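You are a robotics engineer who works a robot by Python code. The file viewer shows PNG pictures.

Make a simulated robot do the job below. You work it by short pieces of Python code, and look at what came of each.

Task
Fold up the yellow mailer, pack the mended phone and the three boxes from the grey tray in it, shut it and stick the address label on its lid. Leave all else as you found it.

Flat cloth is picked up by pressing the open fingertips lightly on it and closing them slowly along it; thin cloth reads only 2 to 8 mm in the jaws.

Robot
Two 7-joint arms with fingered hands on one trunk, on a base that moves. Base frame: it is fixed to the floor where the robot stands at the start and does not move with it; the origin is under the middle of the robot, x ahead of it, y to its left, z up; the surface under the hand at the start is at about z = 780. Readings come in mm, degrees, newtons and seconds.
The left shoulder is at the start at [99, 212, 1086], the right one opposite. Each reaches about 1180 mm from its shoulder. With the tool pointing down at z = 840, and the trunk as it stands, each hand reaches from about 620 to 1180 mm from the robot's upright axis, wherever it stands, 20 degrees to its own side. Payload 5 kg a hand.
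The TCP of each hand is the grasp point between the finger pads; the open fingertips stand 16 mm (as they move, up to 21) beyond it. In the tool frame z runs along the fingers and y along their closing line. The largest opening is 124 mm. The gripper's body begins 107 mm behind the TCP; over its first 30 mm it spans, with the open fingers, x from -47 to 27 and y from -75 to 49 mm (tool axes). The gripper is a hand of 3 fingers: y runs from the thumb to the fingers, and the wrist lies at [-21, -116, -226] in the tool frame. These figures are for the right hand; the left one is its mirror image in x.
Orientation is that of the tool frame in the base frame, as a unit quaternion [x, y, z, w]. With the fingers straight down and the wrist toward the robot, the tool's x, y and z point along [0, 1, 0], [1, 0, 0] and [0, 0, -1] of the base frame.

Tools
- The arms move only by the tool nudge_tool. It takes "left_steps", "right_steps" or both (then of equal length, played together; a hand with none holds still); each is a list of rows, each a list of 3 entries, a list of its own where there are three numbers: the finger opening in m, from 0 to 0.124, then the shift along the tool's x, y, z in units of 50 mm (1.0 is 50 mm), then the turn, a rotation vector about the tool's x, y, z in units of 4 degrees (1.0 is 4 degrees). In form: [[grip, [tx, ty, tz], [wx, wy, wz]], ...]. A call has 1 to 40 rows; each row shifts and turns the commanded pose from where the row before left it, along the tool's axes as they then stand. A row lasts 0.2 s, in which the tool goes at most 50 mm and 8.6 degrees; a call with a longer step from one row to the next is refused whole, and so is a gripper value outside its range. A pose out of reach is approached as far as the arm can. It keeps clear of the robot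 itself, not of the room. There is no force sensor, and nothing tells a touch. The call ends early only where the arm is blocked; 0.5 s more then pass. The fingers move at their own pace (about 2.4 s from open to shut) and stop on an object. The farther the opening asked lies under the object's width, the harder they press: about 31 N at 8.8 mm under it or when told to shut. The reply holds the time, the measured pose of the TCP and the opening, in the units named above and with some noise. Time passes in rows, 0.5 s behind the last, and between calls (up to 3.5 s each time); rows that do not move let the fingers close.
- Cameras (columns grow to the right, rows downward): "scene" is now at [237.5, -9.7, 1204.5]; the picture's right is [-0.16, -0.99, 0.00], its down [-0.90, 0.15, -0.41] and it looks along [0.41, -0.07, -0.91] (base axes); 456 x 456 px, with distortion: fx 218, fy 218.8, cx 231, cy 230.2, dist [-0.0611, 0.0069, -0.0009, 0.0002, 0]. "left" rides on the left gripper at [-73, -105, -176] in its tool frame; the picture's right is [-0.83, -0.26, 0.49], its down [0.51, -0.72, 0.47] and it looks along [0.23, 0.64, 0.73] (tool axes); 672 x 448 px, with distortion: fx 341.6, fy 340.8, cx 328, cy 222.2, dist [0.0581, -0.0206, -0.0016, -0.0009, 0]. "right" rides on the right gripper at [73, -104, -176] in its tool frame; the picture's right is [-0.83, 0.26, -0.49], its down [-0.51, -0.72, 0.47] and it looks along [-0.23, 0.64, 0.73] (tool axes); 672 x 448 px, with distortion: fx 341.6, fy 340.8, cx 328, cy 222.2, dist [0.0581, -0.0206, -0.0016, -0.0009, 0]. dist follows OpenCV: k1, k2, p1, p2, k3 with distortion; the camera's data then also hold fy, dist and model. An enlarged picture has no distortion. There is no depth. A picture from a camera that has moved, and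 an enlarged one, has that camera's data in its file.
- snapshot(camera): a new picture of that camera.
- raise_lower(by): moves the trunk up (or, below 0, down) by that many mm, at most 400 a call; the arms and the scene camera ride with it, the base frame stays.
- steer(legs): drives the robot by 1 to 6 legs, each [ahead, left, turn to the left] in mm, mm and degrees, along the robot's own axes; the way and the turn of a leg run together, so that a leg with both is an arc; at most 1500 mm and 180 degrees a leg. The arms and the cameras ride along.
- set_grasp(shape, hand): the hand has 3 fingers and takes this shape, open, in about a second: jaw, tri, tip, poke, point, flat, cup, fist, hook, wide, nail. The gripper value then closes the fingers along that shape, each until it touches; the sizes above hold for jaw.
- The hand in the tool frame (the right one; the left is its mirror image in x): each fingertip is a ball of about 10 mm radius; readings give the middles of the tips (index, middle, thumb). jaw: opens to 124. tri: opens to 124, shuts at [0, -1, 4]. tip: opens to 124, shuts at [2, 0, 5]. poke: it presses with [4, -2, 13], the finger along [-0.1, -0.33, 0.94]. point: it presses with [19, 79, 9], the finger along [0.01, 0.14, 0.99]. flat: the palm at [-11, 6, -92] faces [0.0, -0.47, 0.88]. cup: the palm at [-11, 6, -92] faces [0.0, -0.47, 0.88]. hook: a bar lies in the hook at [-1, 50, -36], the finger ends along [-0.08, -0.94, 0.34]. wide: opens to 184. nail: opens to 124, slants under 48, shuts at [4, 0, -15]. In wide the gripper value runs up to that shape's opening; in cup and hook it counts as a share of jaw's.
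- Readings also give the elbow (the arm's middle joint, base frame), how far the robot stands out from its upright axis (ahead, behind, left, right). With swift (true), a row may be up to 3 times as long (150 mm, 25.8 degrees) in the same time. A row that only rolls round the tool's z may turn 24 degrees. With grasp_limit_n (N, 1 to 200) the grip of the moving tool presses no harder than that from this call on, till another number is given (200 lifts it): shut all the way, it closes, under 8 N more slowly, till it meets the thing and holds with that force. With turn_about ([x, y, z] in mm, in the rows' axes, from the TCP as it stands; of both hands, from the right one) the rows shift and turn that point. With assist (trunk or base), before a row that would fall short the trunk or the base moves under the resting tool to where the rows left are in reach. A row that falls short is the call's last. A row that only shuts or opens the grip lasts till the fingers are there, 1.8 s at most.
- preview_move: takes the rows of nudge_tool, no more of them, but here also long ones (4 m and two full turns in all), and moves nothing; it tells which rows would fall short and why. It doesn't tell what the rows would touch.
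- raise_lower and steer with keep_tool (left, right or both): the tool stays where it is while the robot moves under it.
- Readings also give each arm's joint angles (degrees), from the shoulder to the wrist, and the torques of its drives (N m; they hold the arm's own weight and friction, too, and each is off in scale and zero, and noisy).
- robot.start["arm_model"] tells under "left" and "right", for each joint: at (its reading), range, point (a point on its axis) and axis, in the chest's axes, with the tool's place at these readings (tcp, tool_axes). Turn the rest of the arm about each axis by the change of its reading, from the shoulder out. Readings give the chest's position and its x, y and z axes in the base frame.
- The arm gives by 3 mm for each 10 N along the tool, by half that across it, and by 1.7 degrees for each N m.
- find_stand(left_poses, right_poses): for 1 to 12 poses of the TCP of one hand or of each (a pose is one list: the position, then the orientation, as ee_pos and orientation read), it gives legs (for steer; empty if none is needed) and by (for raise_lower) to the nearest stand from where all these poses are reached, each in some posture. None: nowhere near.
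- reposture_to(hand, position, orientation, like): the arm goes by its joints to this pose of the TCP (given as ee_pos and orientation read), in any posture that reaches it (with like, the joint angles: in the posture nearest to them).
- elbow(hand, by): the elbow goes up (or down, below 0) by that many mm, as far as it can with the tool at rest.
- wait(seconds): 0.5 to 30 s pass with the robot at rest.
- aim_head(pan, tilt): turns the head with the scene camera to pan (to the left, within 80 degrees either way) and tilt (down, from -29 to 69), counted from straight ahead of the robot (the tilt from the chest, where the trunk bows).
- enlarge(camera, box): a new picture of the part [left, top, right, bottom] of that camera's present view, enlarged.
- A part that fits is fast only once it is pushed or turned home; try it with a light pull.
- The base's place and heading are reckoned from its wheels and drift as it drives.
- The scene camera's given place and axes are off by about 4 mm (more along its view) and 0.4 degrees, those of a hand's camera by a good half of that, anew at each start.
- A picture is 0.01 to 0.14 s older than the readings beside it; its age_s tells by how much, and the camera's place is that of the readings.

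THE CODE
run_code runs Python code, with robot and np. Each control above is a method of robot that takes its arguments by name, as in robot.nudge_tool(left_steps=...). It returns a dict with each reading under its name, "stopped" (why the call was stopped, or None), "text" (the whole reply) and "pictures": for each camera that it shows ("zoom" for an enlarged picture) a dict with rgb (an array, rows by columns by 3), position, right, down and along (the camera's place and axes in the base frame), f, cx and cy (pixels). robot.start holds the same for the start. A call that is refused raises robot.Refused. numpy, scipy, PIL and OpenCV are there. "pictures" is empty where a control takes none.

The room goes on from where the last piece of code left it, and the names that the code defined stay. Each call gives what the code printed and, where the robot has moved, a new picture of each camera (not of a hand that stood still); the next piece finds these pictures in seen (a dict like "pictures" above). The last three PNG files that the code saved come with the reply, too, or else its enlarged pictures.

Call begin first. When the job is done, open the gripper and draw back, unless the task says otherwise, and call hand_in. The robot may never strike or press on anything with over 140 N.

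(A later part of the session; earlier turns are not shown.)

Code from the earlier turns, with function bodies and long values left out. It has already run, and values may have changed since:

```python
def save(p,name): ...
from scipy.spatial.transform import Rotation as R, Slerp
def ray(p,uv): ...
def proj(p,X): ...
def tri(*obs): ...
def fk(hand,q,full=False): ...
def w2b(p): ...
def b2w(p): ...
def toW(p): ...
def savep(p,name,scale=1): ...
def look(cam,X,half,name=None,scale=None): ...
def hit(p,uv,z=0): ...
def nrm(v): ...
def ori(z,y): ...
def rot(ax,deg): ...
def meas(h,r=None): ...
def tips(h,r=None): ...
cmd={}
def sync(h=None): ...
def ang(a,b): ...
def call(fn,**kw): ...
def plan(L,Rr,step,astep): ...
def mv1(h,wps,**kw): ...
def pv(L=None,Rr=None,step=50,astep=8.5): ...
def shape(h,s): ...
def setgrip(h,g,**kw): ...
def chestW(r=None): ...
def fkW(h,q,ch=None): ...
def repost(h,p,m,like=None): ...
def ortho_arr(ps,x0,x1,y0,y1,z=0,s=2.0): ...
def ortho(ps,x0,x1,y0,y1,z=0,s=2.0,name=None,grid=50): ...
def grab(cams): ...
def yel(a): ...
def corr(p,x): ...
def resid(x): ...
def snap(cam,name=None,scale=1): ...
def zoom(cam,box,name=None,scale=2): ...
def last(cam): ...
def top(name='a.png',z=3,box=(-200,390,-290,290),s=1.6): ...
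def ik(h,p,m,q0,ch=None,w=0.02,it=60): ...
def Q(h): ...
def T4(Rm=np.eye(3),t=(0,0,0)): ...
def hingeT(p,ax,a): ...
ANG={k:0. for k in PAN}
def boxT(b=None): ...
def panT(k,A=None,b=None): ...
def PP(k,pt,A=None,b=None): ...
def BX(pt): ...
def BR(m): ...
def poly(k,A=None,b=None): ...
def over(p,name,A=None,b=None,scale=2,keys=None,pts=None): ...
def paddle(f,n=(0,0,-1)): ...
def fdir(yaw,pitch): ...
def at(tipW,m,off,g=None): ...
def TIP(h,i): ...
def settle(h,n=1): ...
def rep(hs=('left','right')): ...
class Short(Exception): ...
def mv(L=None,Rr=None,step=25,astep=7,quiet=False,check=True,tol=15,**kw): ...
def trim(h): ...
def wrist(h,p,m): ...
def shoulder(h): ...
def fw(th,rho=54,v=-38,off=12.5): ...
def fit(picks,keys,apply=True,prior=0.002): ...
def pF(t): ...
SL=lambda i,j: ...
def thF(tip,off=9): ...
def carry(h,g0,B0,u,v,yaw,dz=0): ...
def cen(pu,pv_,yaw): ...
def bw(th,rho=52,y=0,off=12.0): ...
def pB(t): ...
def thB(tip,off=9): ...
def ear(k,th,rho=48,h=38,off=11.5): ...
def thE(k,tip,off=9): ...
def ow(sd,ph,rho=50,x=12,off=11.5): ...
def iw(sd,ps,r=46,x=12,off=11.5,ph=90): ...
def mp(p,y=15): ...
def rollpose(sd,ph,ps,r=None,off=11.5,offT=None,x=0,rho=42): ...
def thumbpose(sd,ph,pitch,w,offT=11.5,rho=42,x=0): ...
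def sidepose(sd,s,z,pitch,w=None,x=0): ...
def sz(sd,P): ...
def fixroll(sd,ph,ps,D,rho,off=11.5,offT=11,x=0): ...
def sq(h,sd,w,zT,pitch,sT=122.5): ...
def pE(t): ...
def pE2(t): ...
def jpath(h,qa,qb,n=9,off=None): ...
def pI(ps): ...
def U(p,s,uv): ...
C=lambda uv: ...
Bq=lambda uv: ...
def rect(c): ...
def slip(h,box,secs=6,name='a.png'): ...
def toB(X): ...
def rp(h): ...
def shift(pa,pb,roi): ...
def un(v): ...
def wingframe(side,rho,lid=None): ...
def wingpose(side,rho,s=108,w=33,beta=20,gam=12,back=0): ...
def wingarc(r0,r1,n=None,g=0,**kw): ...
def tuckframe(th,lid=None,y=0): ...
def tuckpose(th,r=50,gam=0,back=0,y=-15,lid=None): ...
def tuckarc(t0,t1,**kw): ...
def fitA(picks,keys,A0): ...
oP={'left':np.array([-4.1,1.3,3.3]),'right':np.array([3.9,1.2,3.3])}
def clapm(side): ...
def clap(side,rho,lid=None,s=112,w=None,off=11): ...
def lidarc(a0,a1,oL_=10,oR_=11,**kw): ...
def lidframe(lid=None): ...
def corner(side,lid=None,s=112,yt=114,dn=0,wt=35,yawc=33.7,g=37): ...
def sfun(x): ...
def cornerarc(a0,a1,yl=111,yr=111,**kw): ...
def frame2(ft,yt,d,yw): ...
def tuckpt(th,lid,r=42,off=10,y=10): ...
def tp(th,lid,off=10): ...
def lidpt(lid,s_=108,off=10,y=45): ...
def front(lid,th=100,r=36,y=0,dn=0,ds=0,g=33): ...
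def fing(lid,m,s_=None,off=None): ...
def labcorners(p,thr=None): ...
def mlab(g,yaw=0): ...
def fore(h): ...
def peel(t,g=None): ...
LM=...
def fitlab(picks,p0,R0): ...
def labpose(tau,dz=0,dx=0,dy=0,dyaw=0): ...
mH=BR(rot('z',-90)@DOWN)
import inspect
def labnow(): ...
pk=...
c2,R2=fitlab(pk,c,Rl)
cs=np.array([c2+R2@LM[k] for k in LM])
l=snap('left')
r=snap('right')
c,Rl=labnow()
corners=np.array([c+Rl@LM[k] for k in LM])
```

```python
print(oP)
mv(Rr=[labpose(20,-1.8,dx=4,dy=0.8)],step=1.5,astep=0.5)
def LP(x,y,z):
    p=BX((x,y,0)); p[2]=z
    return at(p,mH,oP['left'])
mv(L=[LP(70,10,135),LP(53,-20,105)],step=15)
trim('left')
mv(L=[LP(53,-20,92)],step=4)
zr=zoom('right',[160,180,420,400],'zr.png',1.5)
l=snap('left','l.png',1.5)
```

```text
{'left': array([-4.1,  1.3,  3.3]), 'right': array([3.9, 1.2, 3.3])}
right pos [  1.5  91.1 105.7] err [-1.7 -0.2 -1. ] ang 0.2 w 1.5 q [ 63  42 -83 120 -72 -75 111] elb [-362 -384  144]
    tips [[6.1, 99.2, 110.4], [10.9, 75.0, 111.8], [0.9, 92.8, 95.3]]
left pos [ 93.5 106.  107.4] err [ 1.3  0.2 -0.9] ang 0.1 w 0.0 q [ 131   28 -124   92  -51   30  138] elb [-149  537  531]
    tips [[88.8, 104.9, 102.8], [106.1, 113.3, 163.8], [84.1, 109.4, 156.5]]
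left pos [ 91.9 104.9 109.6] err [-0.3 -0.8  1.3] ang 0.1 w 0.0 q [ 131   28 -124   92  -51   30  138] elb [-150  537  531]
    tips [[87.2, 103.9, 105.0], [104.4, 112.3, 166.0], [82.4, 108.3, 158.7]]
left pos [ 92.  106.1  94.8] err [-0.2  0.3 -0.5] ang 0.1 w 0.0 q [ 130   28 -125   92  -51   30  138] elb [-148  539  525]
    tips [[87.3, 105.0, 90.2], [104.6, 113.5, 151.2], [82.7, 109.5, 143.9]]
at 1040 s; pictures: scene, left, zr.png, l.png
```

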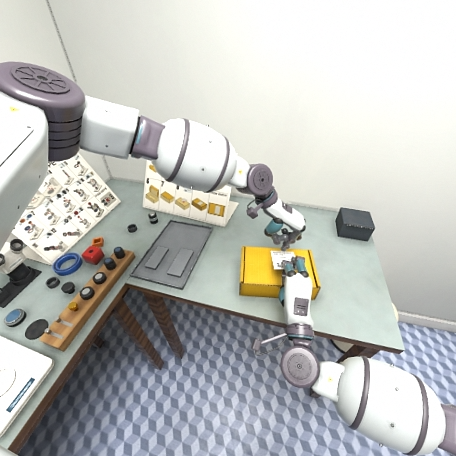

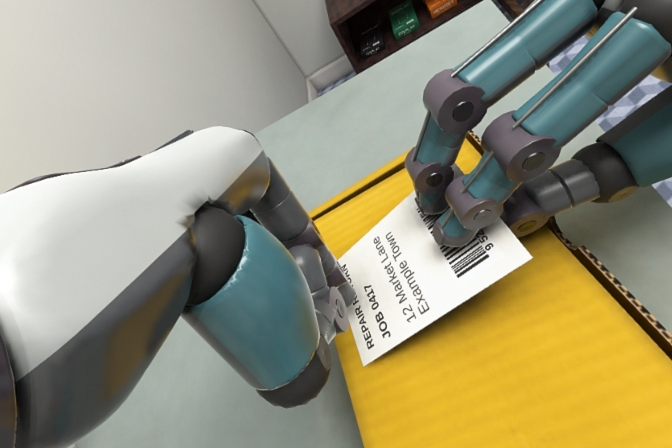

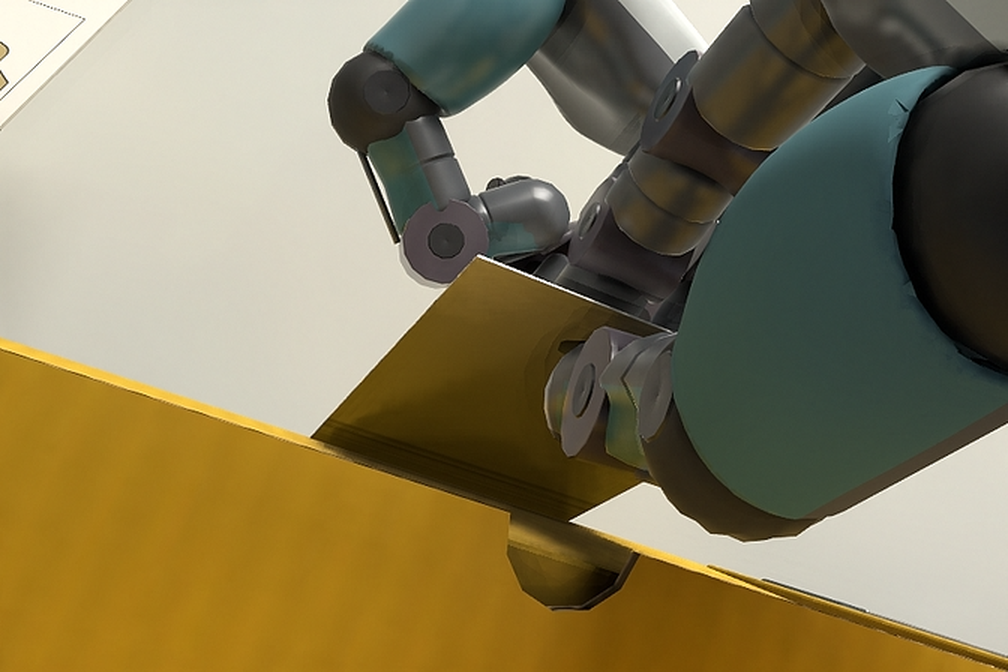

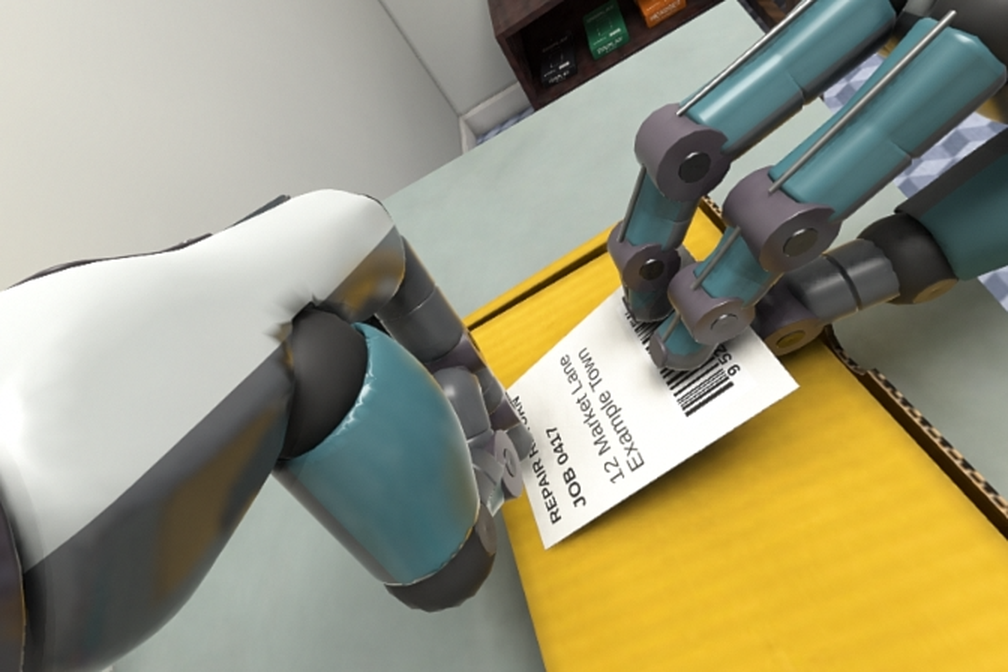

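```python
def hB(p,sc,px,z): return np.round(toB(hit(p,np.array(px)/sc,z)),1)
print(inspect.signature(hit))
for nm,px,z in [('FL',(546,548),73.5),('back1',(510,550),73),('back2',(543,665),73),('NL',(799,387),112.5),('FR edge',(510,385),73.5)]:
    print(nm,hB(l,1.5,px,z))
print([np.round(toB(t),1) for t in tips('left')])
```

```text
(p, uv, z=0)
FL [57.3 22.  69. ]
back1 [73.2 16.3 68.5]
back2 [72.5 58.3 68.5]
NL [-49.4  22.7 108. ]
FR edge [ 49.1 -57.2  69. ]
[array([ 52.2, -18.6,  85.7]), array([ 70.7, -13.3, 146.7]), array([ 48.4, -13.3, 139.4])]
at 1040 s; pictures: none, as the robot has not moved
```

```python
for z in (89,87,85.5,84.5):
    mv(L=[LP(51,-20,z)],step=2)
rp('right')
l=snap('left','l.png',1.5)
zr=zoom('right',[160,180,420,400],'zr.png',1.5)
```

```text
left pos [ 89.1 106.1  93. ] err [-1.1  0.7  0.7] ang 0.1 w 0.0 q [ 130   28 -125   92  -51   29  138] elb [-148  535  524]
    tips [[84.4, 105.1, 88.4], [101.6, 113.4, 149.4], [79.6, 109.5, 142.1]]
left pos [ 89.  105.8  90.7] err [-1.2  0.3  0.4] ang 0.1 w 0.0 q [ 130   28 -125   92  -51   29  138] elb [-146  535  524]
    tips [[84.3, 104.7, 86.1], [101.5, 113.1, 147.1], [79.6, 109.1, 139.8]]
left pos [ 89.1 105.7  90.4] err [-1.1  0.3  1.6] ang 0.1 w 0.0 q [ 130   28 -125   92  -51   29  138] elb [-148  535  522]
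    tips [[84.5, 104.7, 85.8], [101.6, 113.0, 146.8], [79.7, 109.1, 139.5]]
left pos [ 89.4 105.4  90.8] err [-0.8 -0.   3. ] ang 0.2 w 0.0 q [ 130   28 -125   92  -51   29  138] elb [-147  534  523]
    tips [[84.7, 104.3, 86.2], [101.8, 112.8, 147.2], [79.8, 108.6, 140.3]]
right [  2.5  91.7 107.4] tips [[7.1, 99.8, 112.1], [11.5, 76.5, 112.5], [1.9, 93.5, 97.0]]
at 1042 s; pictures: scene, left, l.png, zr.png
```

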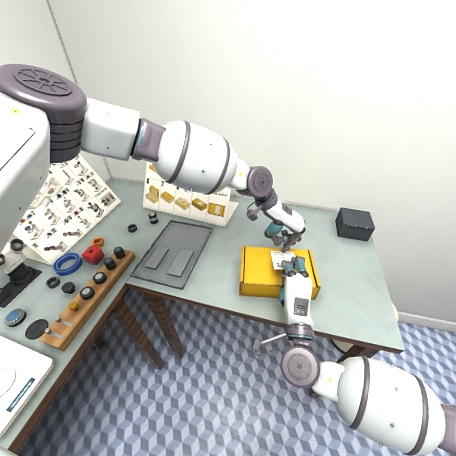

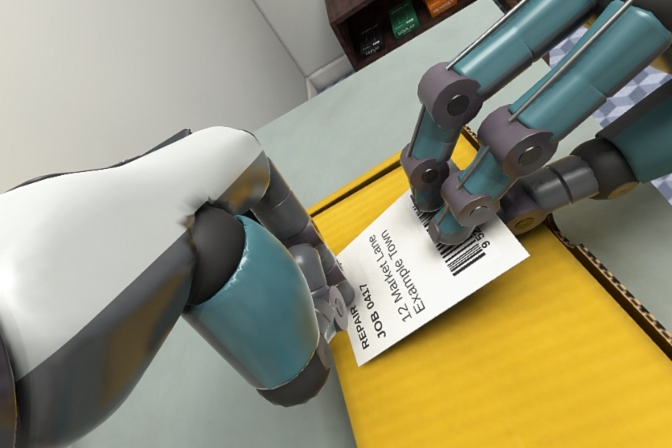

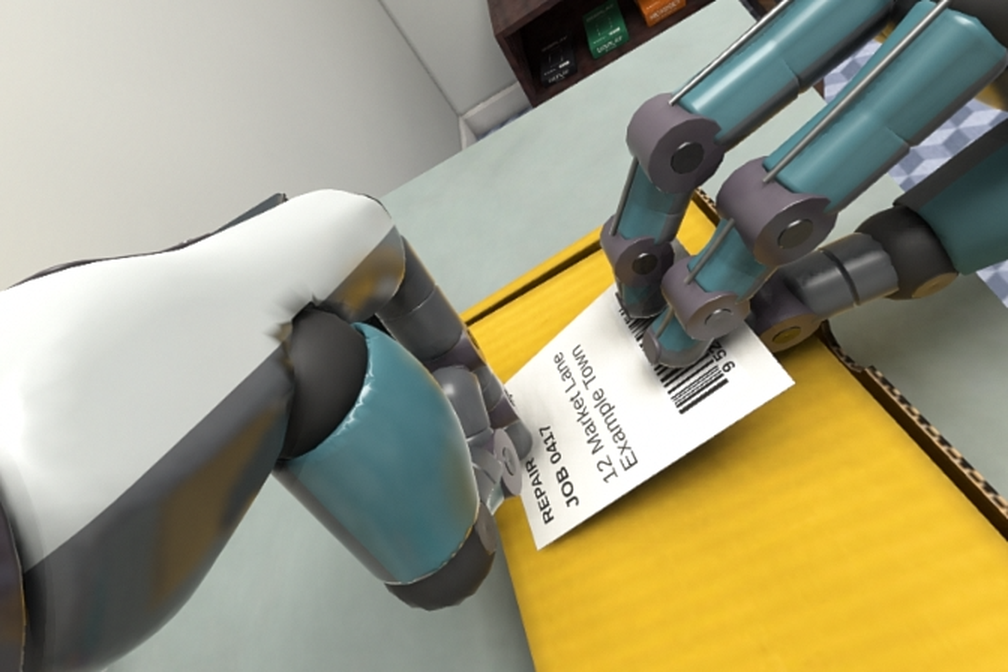

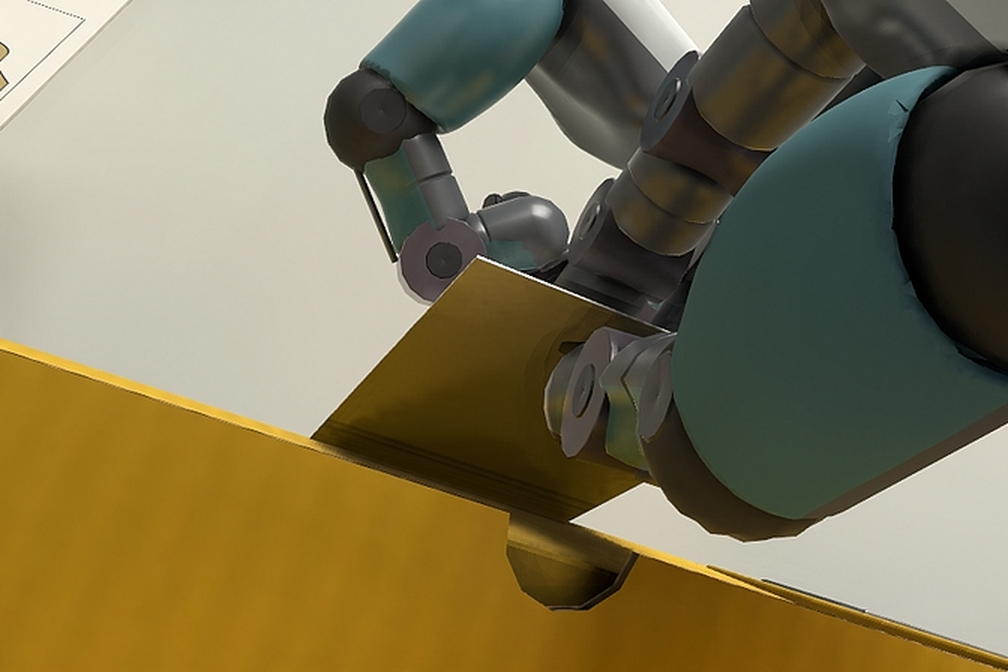

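```python
p,m=cmd['right']
mv(Rr=[(p,m,9)])
call('wait',seconds=0.5); rep(('left','right'))
l=snap('left','l.png',1.5)
zr=zoom('right',[160,180,420,400],'zr.png',1.5)
```

```text
right pos [  2.8  91.7 107.5] err [-0.5  0.4  0.8] ang 0.2 w 9.8 q [ 63  42 -83 119 -72 -75 111] elb [-362 -384  144]
    tips [[7.7, 99.4, 116.2], [12.9, 75.7, 115.0], [0.6, 93.7, 93.3]]
left pos [ 89.3 105.6  91.2] err [-0.9  0.2  3.4] ang 0.2 w 0.0 q [ 130   28 -125   92  -51   29  138] elb [-147  534  523]
    tips [[85.4, 103.4, 87.3], [101.8, 113.0, 147.6], [79.3, 108.6, 141.3]]
right pos [  2.5  91.7 107.5] err [-0.7  0.5  0.8] ang 0.2 w 8.4 q [ 63  42 -83 119 -72 -75 111] elb [-362 -384  144]
    tips [[7.5, 99.4, 116.2], [12.7, 75.7, 115.0], [1.2, 94.0, 92.7]]
at 1044 s; pictures: scene, right, l.png, zr.png
```

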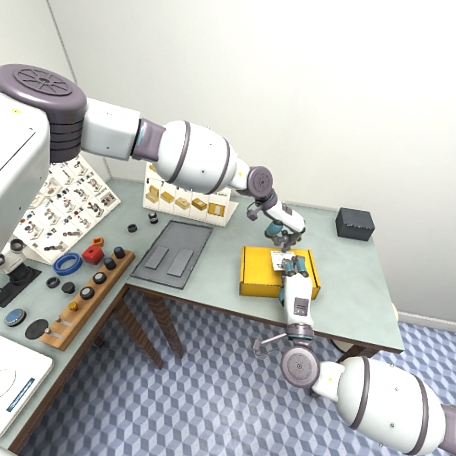

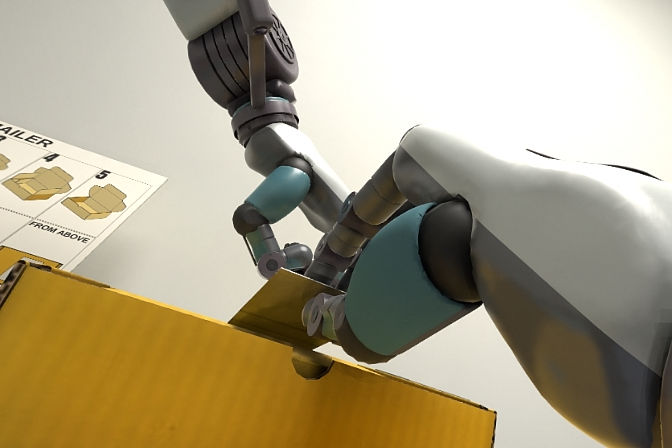

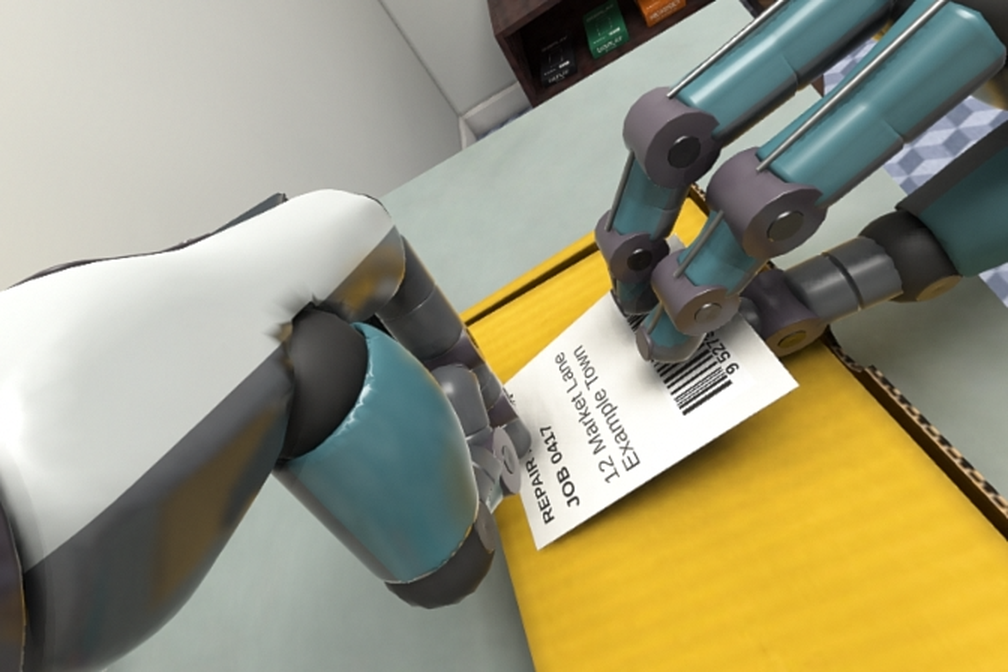

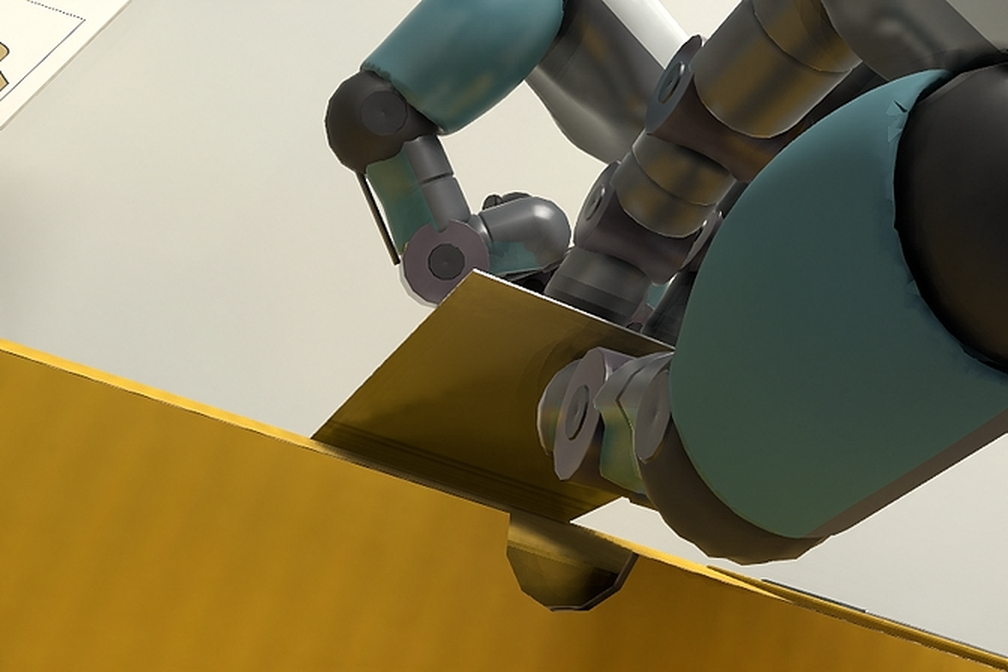

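```python
p,m=cmd['right']; ex=BR(np.eye(3))[:,0]
mv(L=[LP(51,-20,84)],Rr=[(p-14*ex,m,9)],step=2.5)
l=snap('left','l.png',1.5)
zr=zoom('right',[160,180,420,400],'zr.png',1.5)
```

```text
left pos [ 89.3 104.5  90.5] err [-1.  -1.   3.2] ang 0.2 w 0.0 q [ 130   28 -125   92  -51   29  138] elb [-146  537  523]
    tips [[84.1, 104.1, 86.1], [101.7, 111.9, 146.9], [80.3, 107.6, 140.2]]
right pos [-10.4  87.1 107.5] err [ 0.2 -1.7  0.8] ang 0.1 w 8.2 q [ 62  43 -84 121 -72 -76 110] elb [-365 -391  146]
    tips [[-5.4, 94.7, 116.2], [-0.3, 71.1, 115.1], [-11.6, 89.3, 92.7]]
at 1046 s; pictures: scene, right, l.png, zr.png
```

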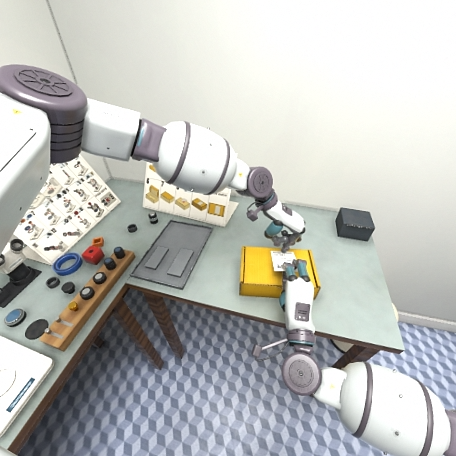

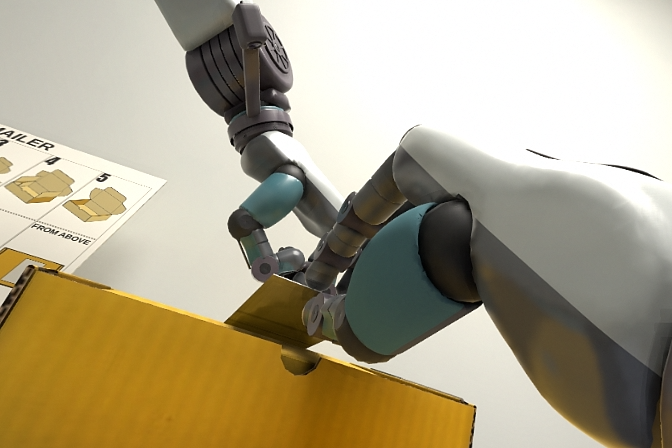

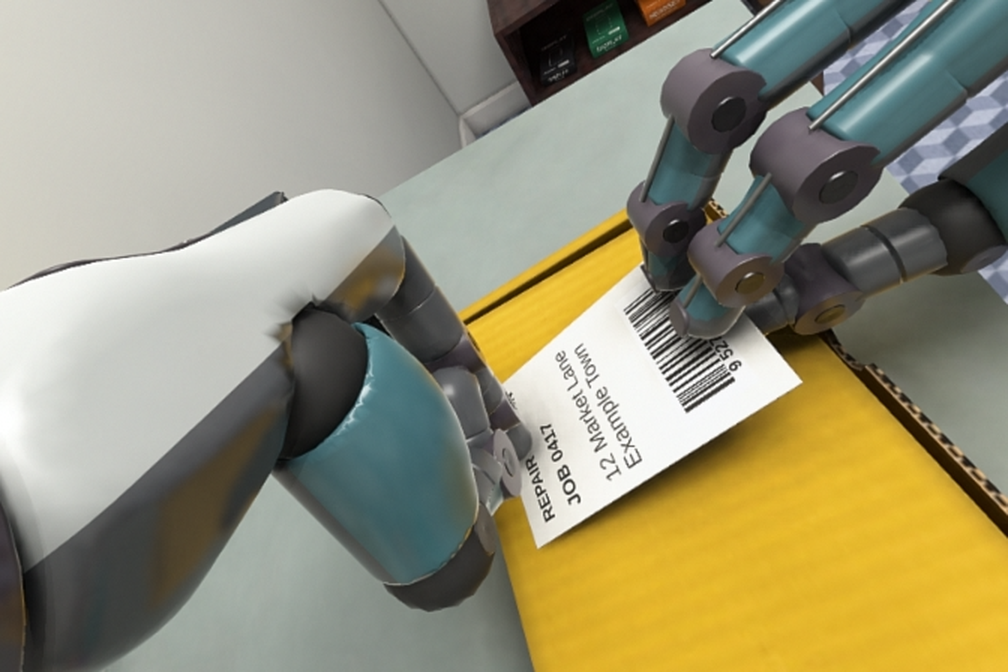

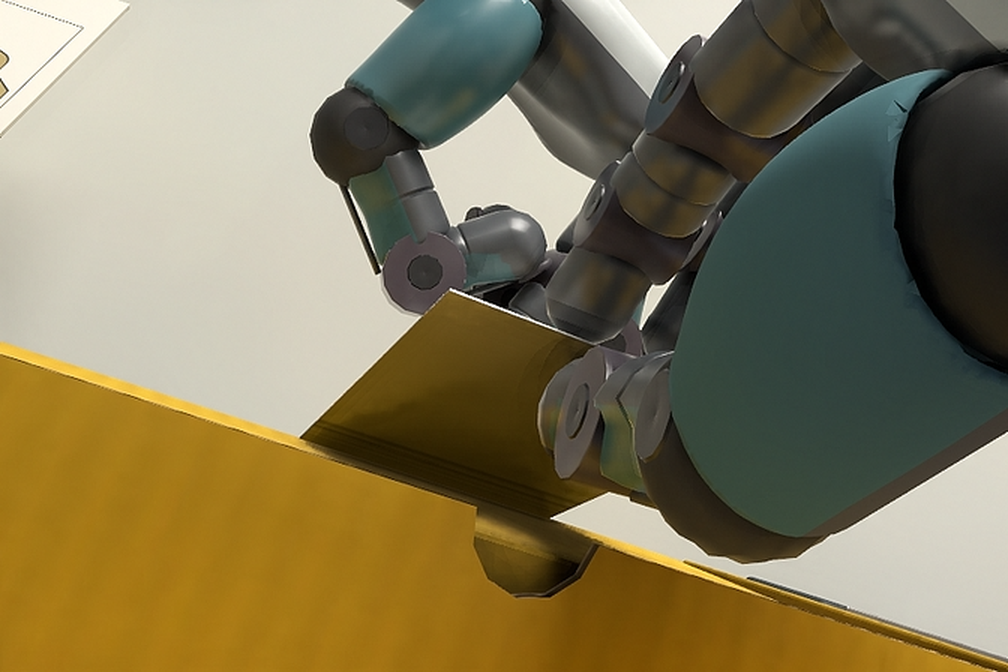

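```python
p,m=cmd['right']
mv(L=[LP(51,-20,83)],Rr=[(p-28*ex,m,9)],step=2.5)
l=snap('left','l.png',1.5)
zr=zoom('right',[160,180,420,400],'zr.png',1.5)
```

```text
left pos [ 88.4 105.2  87.3] err [-1.8 -0.2  1. ] ang 0.1 w 0.0 q [ 130   28 -125   92  -52   29  138] elb [-144  534  522]
    tips [[85.1, 103.0, 83.5], [100.9, 112.5, 143.7], [78.6, 108.1, 137.2]]
right pos [-38.1  82.9 107. ] err [ 0.  -1.   0.3] ang 0.2 w 9.8 q [ 60  44 -84 124 -74 -77 110] elb [-381 -395  141]
    tips [[-29.7, 91.1, 120.1], [-27.1, 67.0, 116.8], [-40.3, 84.9, 92.0]]
at 1049 s; pictures: scene, right, l.png, zr.png
```

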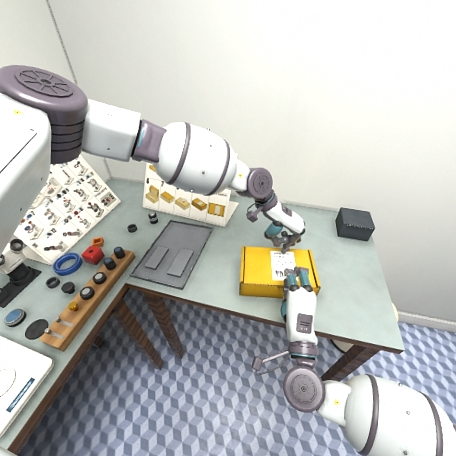

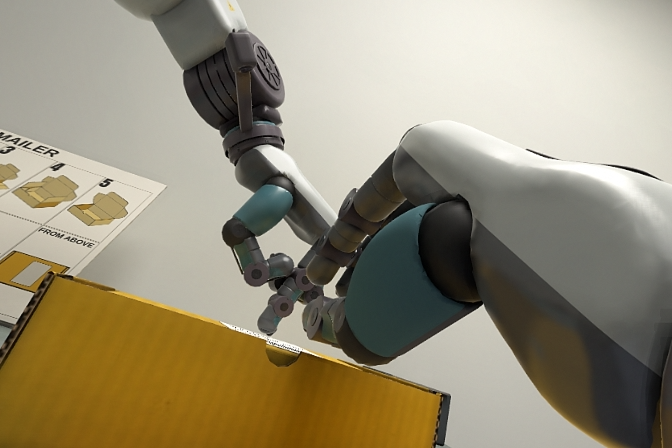

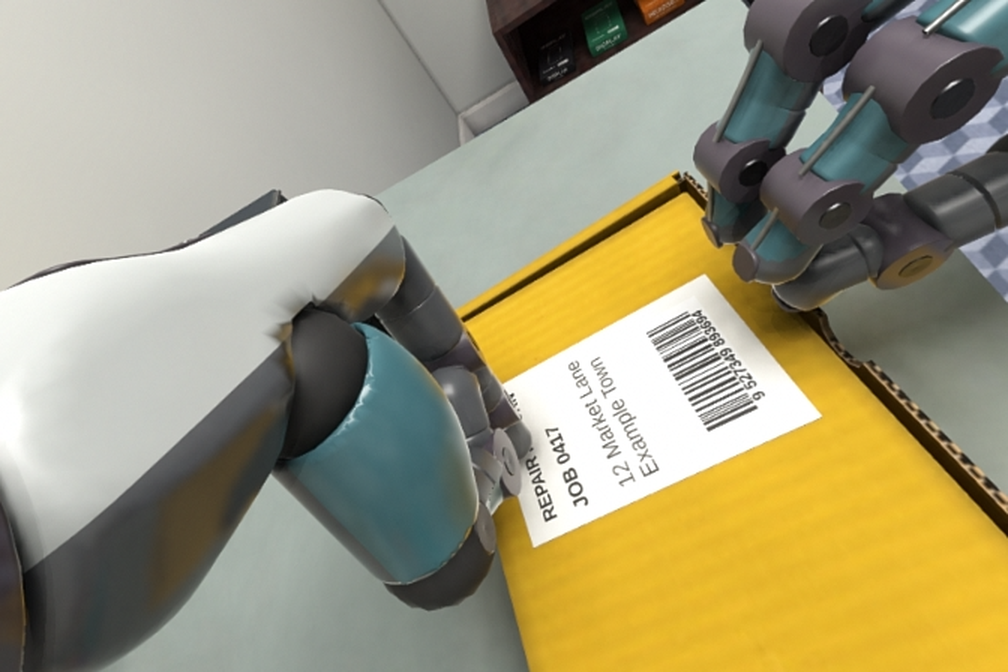

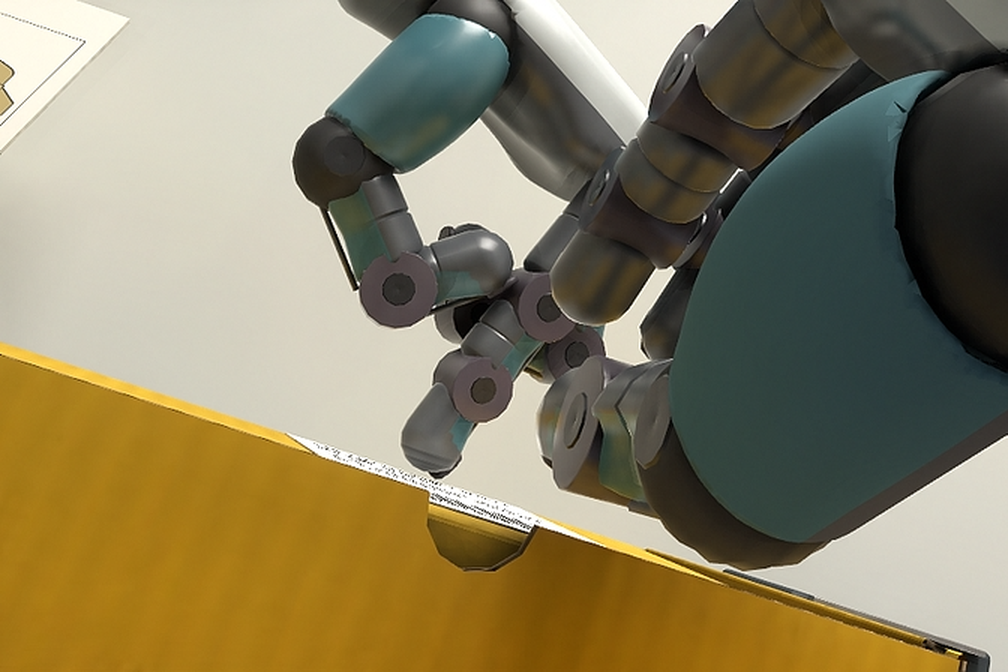

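```python
p,m=cmd['right']
mv(Rr=[(p-15*ex+np.array([0,0,15]),m,9),(p-30*ex+np.array([0,-20,70]),m,30)],step=12)
def zc(x): return 83+(x-50)*0.03
def press(x,y,d=4.0):
    mv(L=[LP(x,y,zc(x)+8)],step=15,quiet=True)
    mv(L=[LP(x,y,zc(x)+1),LP(x,y,zc(x)-d)],step=3,quiet=True)
    call('wait',seconds=0.6)
    t=tips('left')[0]; e=meas('left')[0]-cmd['left'][0]
    print((x,y),'tip',np.round(toB(t),1),'zW',round(t[2],1),'err',np.round(e,1))
    mv(L=[LP(x,y,zc(x)+8)],step=6,quiet=True)
mv(L=[LP(51,-20,79.5)],step=2); call('wait',seconds=0.6); rep(('left',))
mv(L=[LP(51,-20,91)],step=4,quiet=True)
press(22,-20); press(0,-20)
l=snap('left','l.png',1.5)
r=snap('right','r.png',1.5)
```

```text
right pos [-67.3  57.  177.3] err [ 0.3 -1.7  0.6] ang 0.4 w 26.8 q [ 61  50 -83 135 -70 -78 104] elb [-391 -430  174]
    tips [[-56.0, 64.0, 200.3], [-52.5, 39.9, 196.0], [-71.8, 60.1, 151.6]]
left pos [ 88.8 104.5  86.3] err [-1.4 -0.9  3.5] ang 0.2 w 0.0 q [ 130   28 -125   92  -52   29  138] elb [-146  535  521]
    tips [[84.1, 104.0, 82.3], [101.3, 111.9, 142.7], [79.0, 107.5, 136.2]]
left pos [ 88.8 104.5  86.3] err [-1.4 -0.9  3.5] ang 0.2 w 0.0 q [ 130   28 -125   92  -52   29  138] elb [-146  533  519]
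    tips [[84.1, 104.0, 82.3], [101.3, 111.9, 142.7], [79.0, 107.5, 136.2]]
(22, -20) tip [ 18.5 -20.3  76. ] zW 80.5 err [-2.6 -0.5  3.7]
(0, -20) tip [ -1.4 -18.3  75.2] zW 79.7 err [-0.7  0.3  3.9]
at 1060 s; pictures: scene, right, left, l.png, r.png
```

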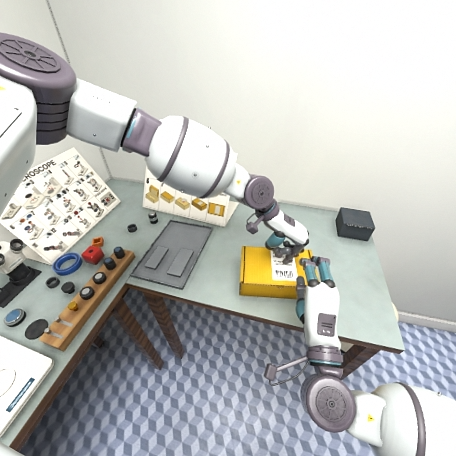

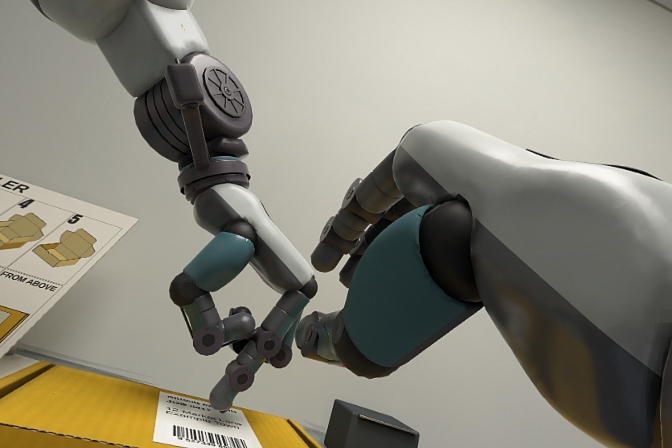

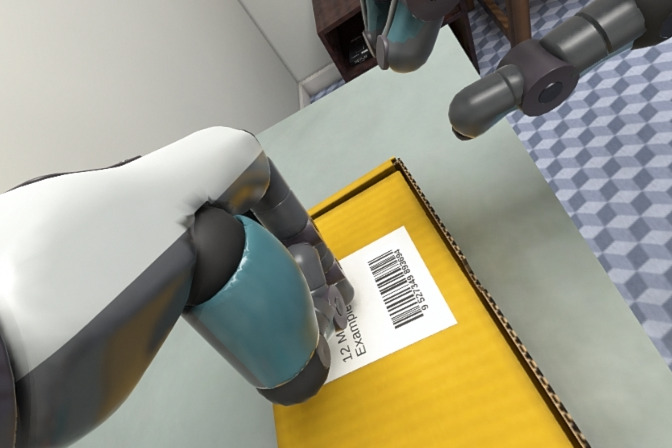

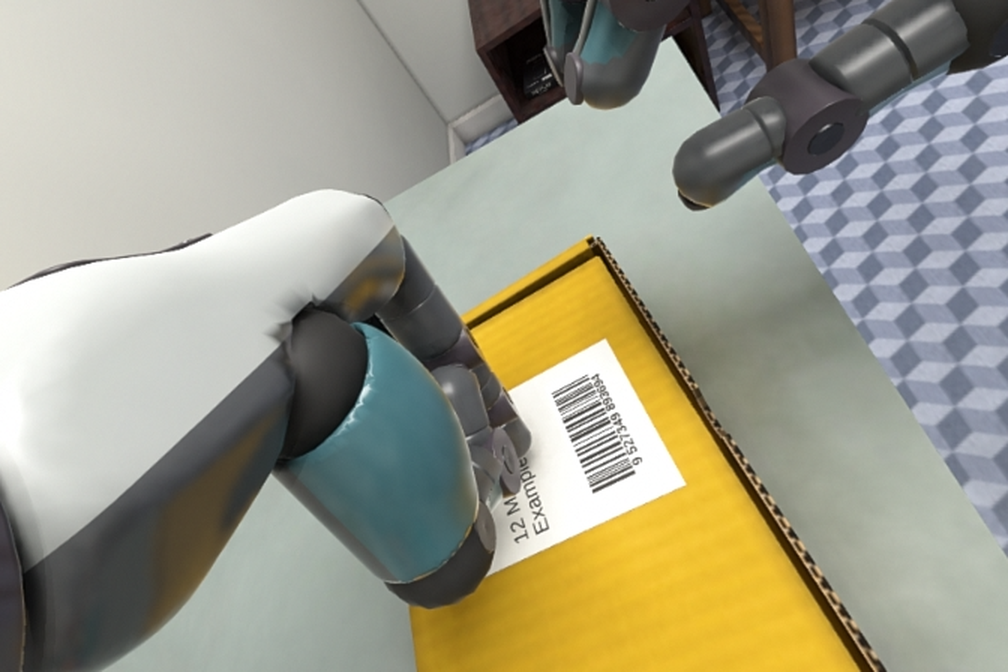

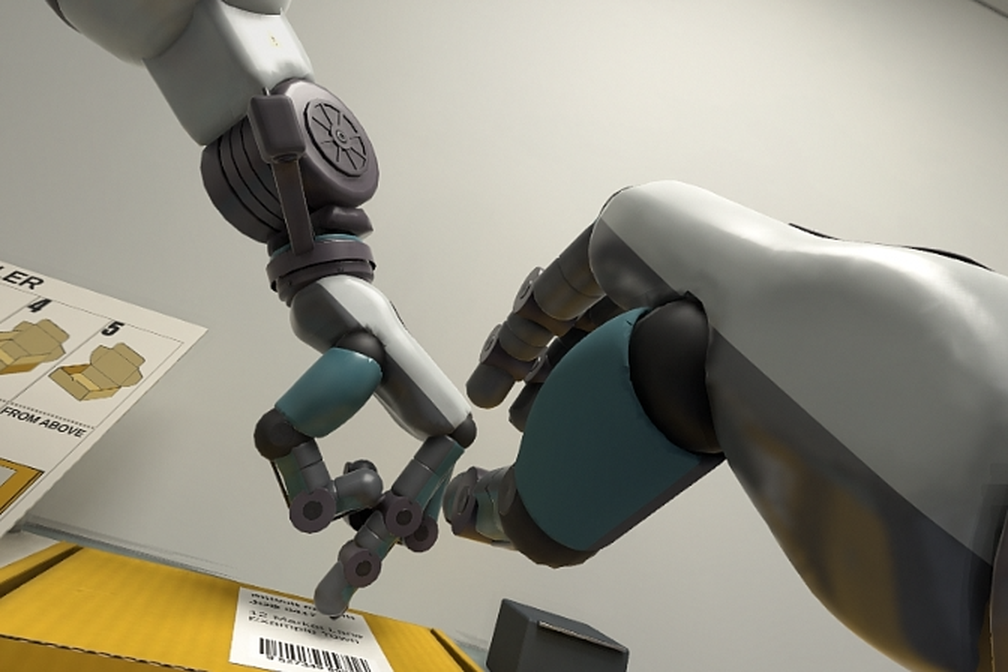

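```python
p,m=cmd['right']
mv(Rr=[(p+np.array([0,-130,30]),m,30)],step=20)
for xy in [(-24,-20),(-46,-20),(-46,-47),(-46,8),(0,8),(46,8),(46,-47),(0,-47)]:
    press(*xy)
l=snap('left','l.png',1.5)
r=snap('right','r.png',1.5)
```

```text
right pos [-68.2 -72.3 206.2] err [-0.6 -1.  -0.5] ang 0.3 w 26.8 q [ 63  70 -81 139 -70 -73 119] elb [-464 -522  291]
    tips [[-56.9, -65.3, 229.2], [-53.3, -89.4, 224.8], [-72.8, -69.2, 180.5]]
(-24, -20) tip [-25.6 -21.6  75.5] zW 80.0 err [-0.6 -1.6  3.8]
(-46, -20) tip [-46.3 -18.7  74. ] zW 78.5 err [-0.7  0.9  3.5]
(-46, -47) tip [-46.7 -46.5  74.8] zW 79.3 err [-1.1  0.   4.3]
(-46, 8) tip [-47.5   8.8  74.5] zW 79.0 err [-0.6 -0.9  3.9]
(0, 8) tip [-2.1  8.9 76.3] zW 80.8 err [-1.2 -0.2  4.5]
(46, 8) tip [44.1  8.  77.6] zW 82.1 err [-0.7 -0.6  3.5]
(46, -47) tip [ 43.8 -47.1  77.5] zW 82.0 err [-1.8 -0.8  4. ]
(0, -47) tip [ -2.2 -46.9  76.7] zW 81.2 err [-0.7  0.5  3.5]
at 1093 s; pictures: scene, right, left, l.png, r.png
```

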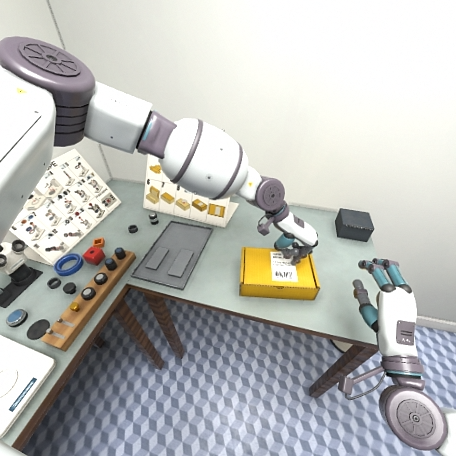

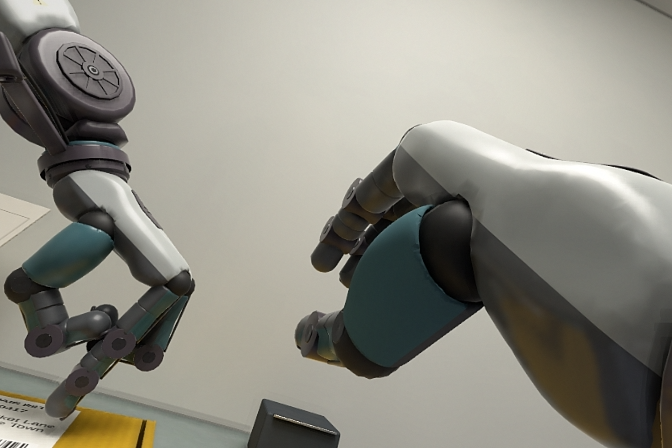

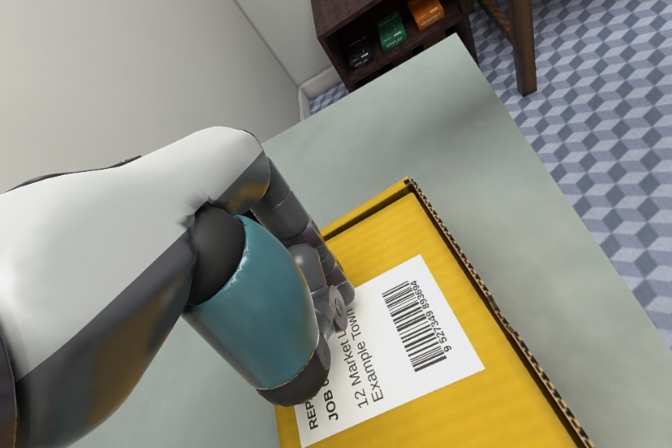

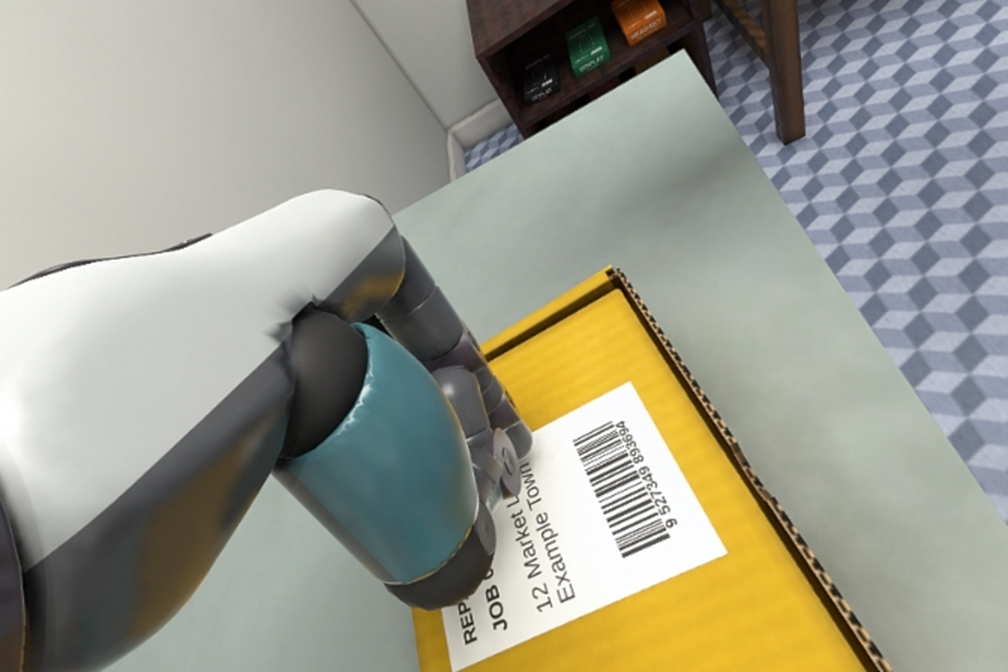

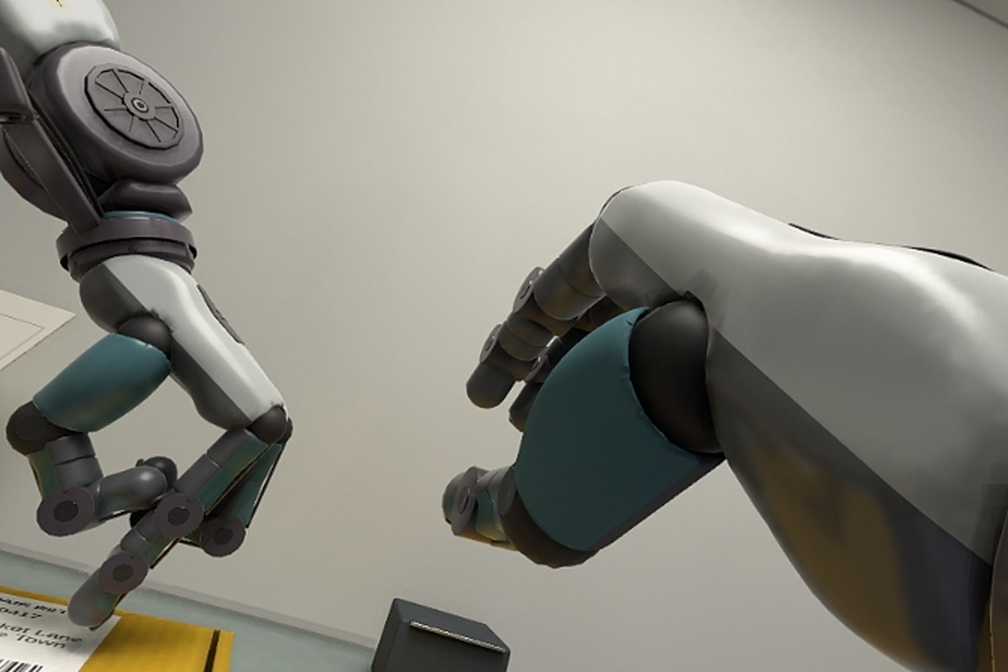

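```python
V=LP(60,20,150)
mv(L=[LP(0,-47,110),V],step=15)
la=snap('left','la.png',1.5)
mv(L=[LP(-20,-20,110),LP(-20,-20,90)],step=15,quiet=True)
mv(L=[LP(-20,-20,78.5)],step=3)
mv(L=[LP(-20,-28,78.5)],step=1.5)
mv(L=[LP(-20,-28,95)],step=4,quiet=True)
mv(L=[LP(0,-47,110),V],step=15)
lb=snap('left','lb.png',1.5)
```

```text
left pos [ 90.2 147.6 154.7] err [-1.9  1.2  1.4] ang 0.3 w 0.0 q [ 134   33 -124   94  -49   35  135] elb [-175  573  555]
    tips [[84.9, 144.9, 151.6], [102.6, 154.9, 211.1], [80.4, 150.5, 205.7]]
left pos [19.5 92.6 83.4] err [-0.8 -0.4  1.6] ang 0.3 w 0.0 q [ 135   27 -132  103  -56   19  146] elb [-151  530  565]
    tips [[13.7, 91.4, 79.1], [31.9, 99.9, 139.8], [9.7, 95.4, 134.4]]
left pos [19.3 86.3 83.2] err [-2.4  1.2  1.4] ang 0.3 w 0.0 q [ 135   26 -132  103  -55   19  146] elb [-152  524  562]
    tips [[13.5, 85.2, 78.9], [31.7, 93.7, 139.6], [9.4, 89.2, 134.2]]
left pos [ 91.2 148.7 154.6] err [-0.9  2.3  1.3] ang 0.3 w 0.0 q [ 134   34 -123   94  -49   35  135] elb [-173  575  555]
    tips [[87.5, 146.2, 151.0], [103.6, 156.0, 211.0], [81.3, 151.5, 205.6]]
at 1104 s; pictures: scene, left, la.png, lb.png
```

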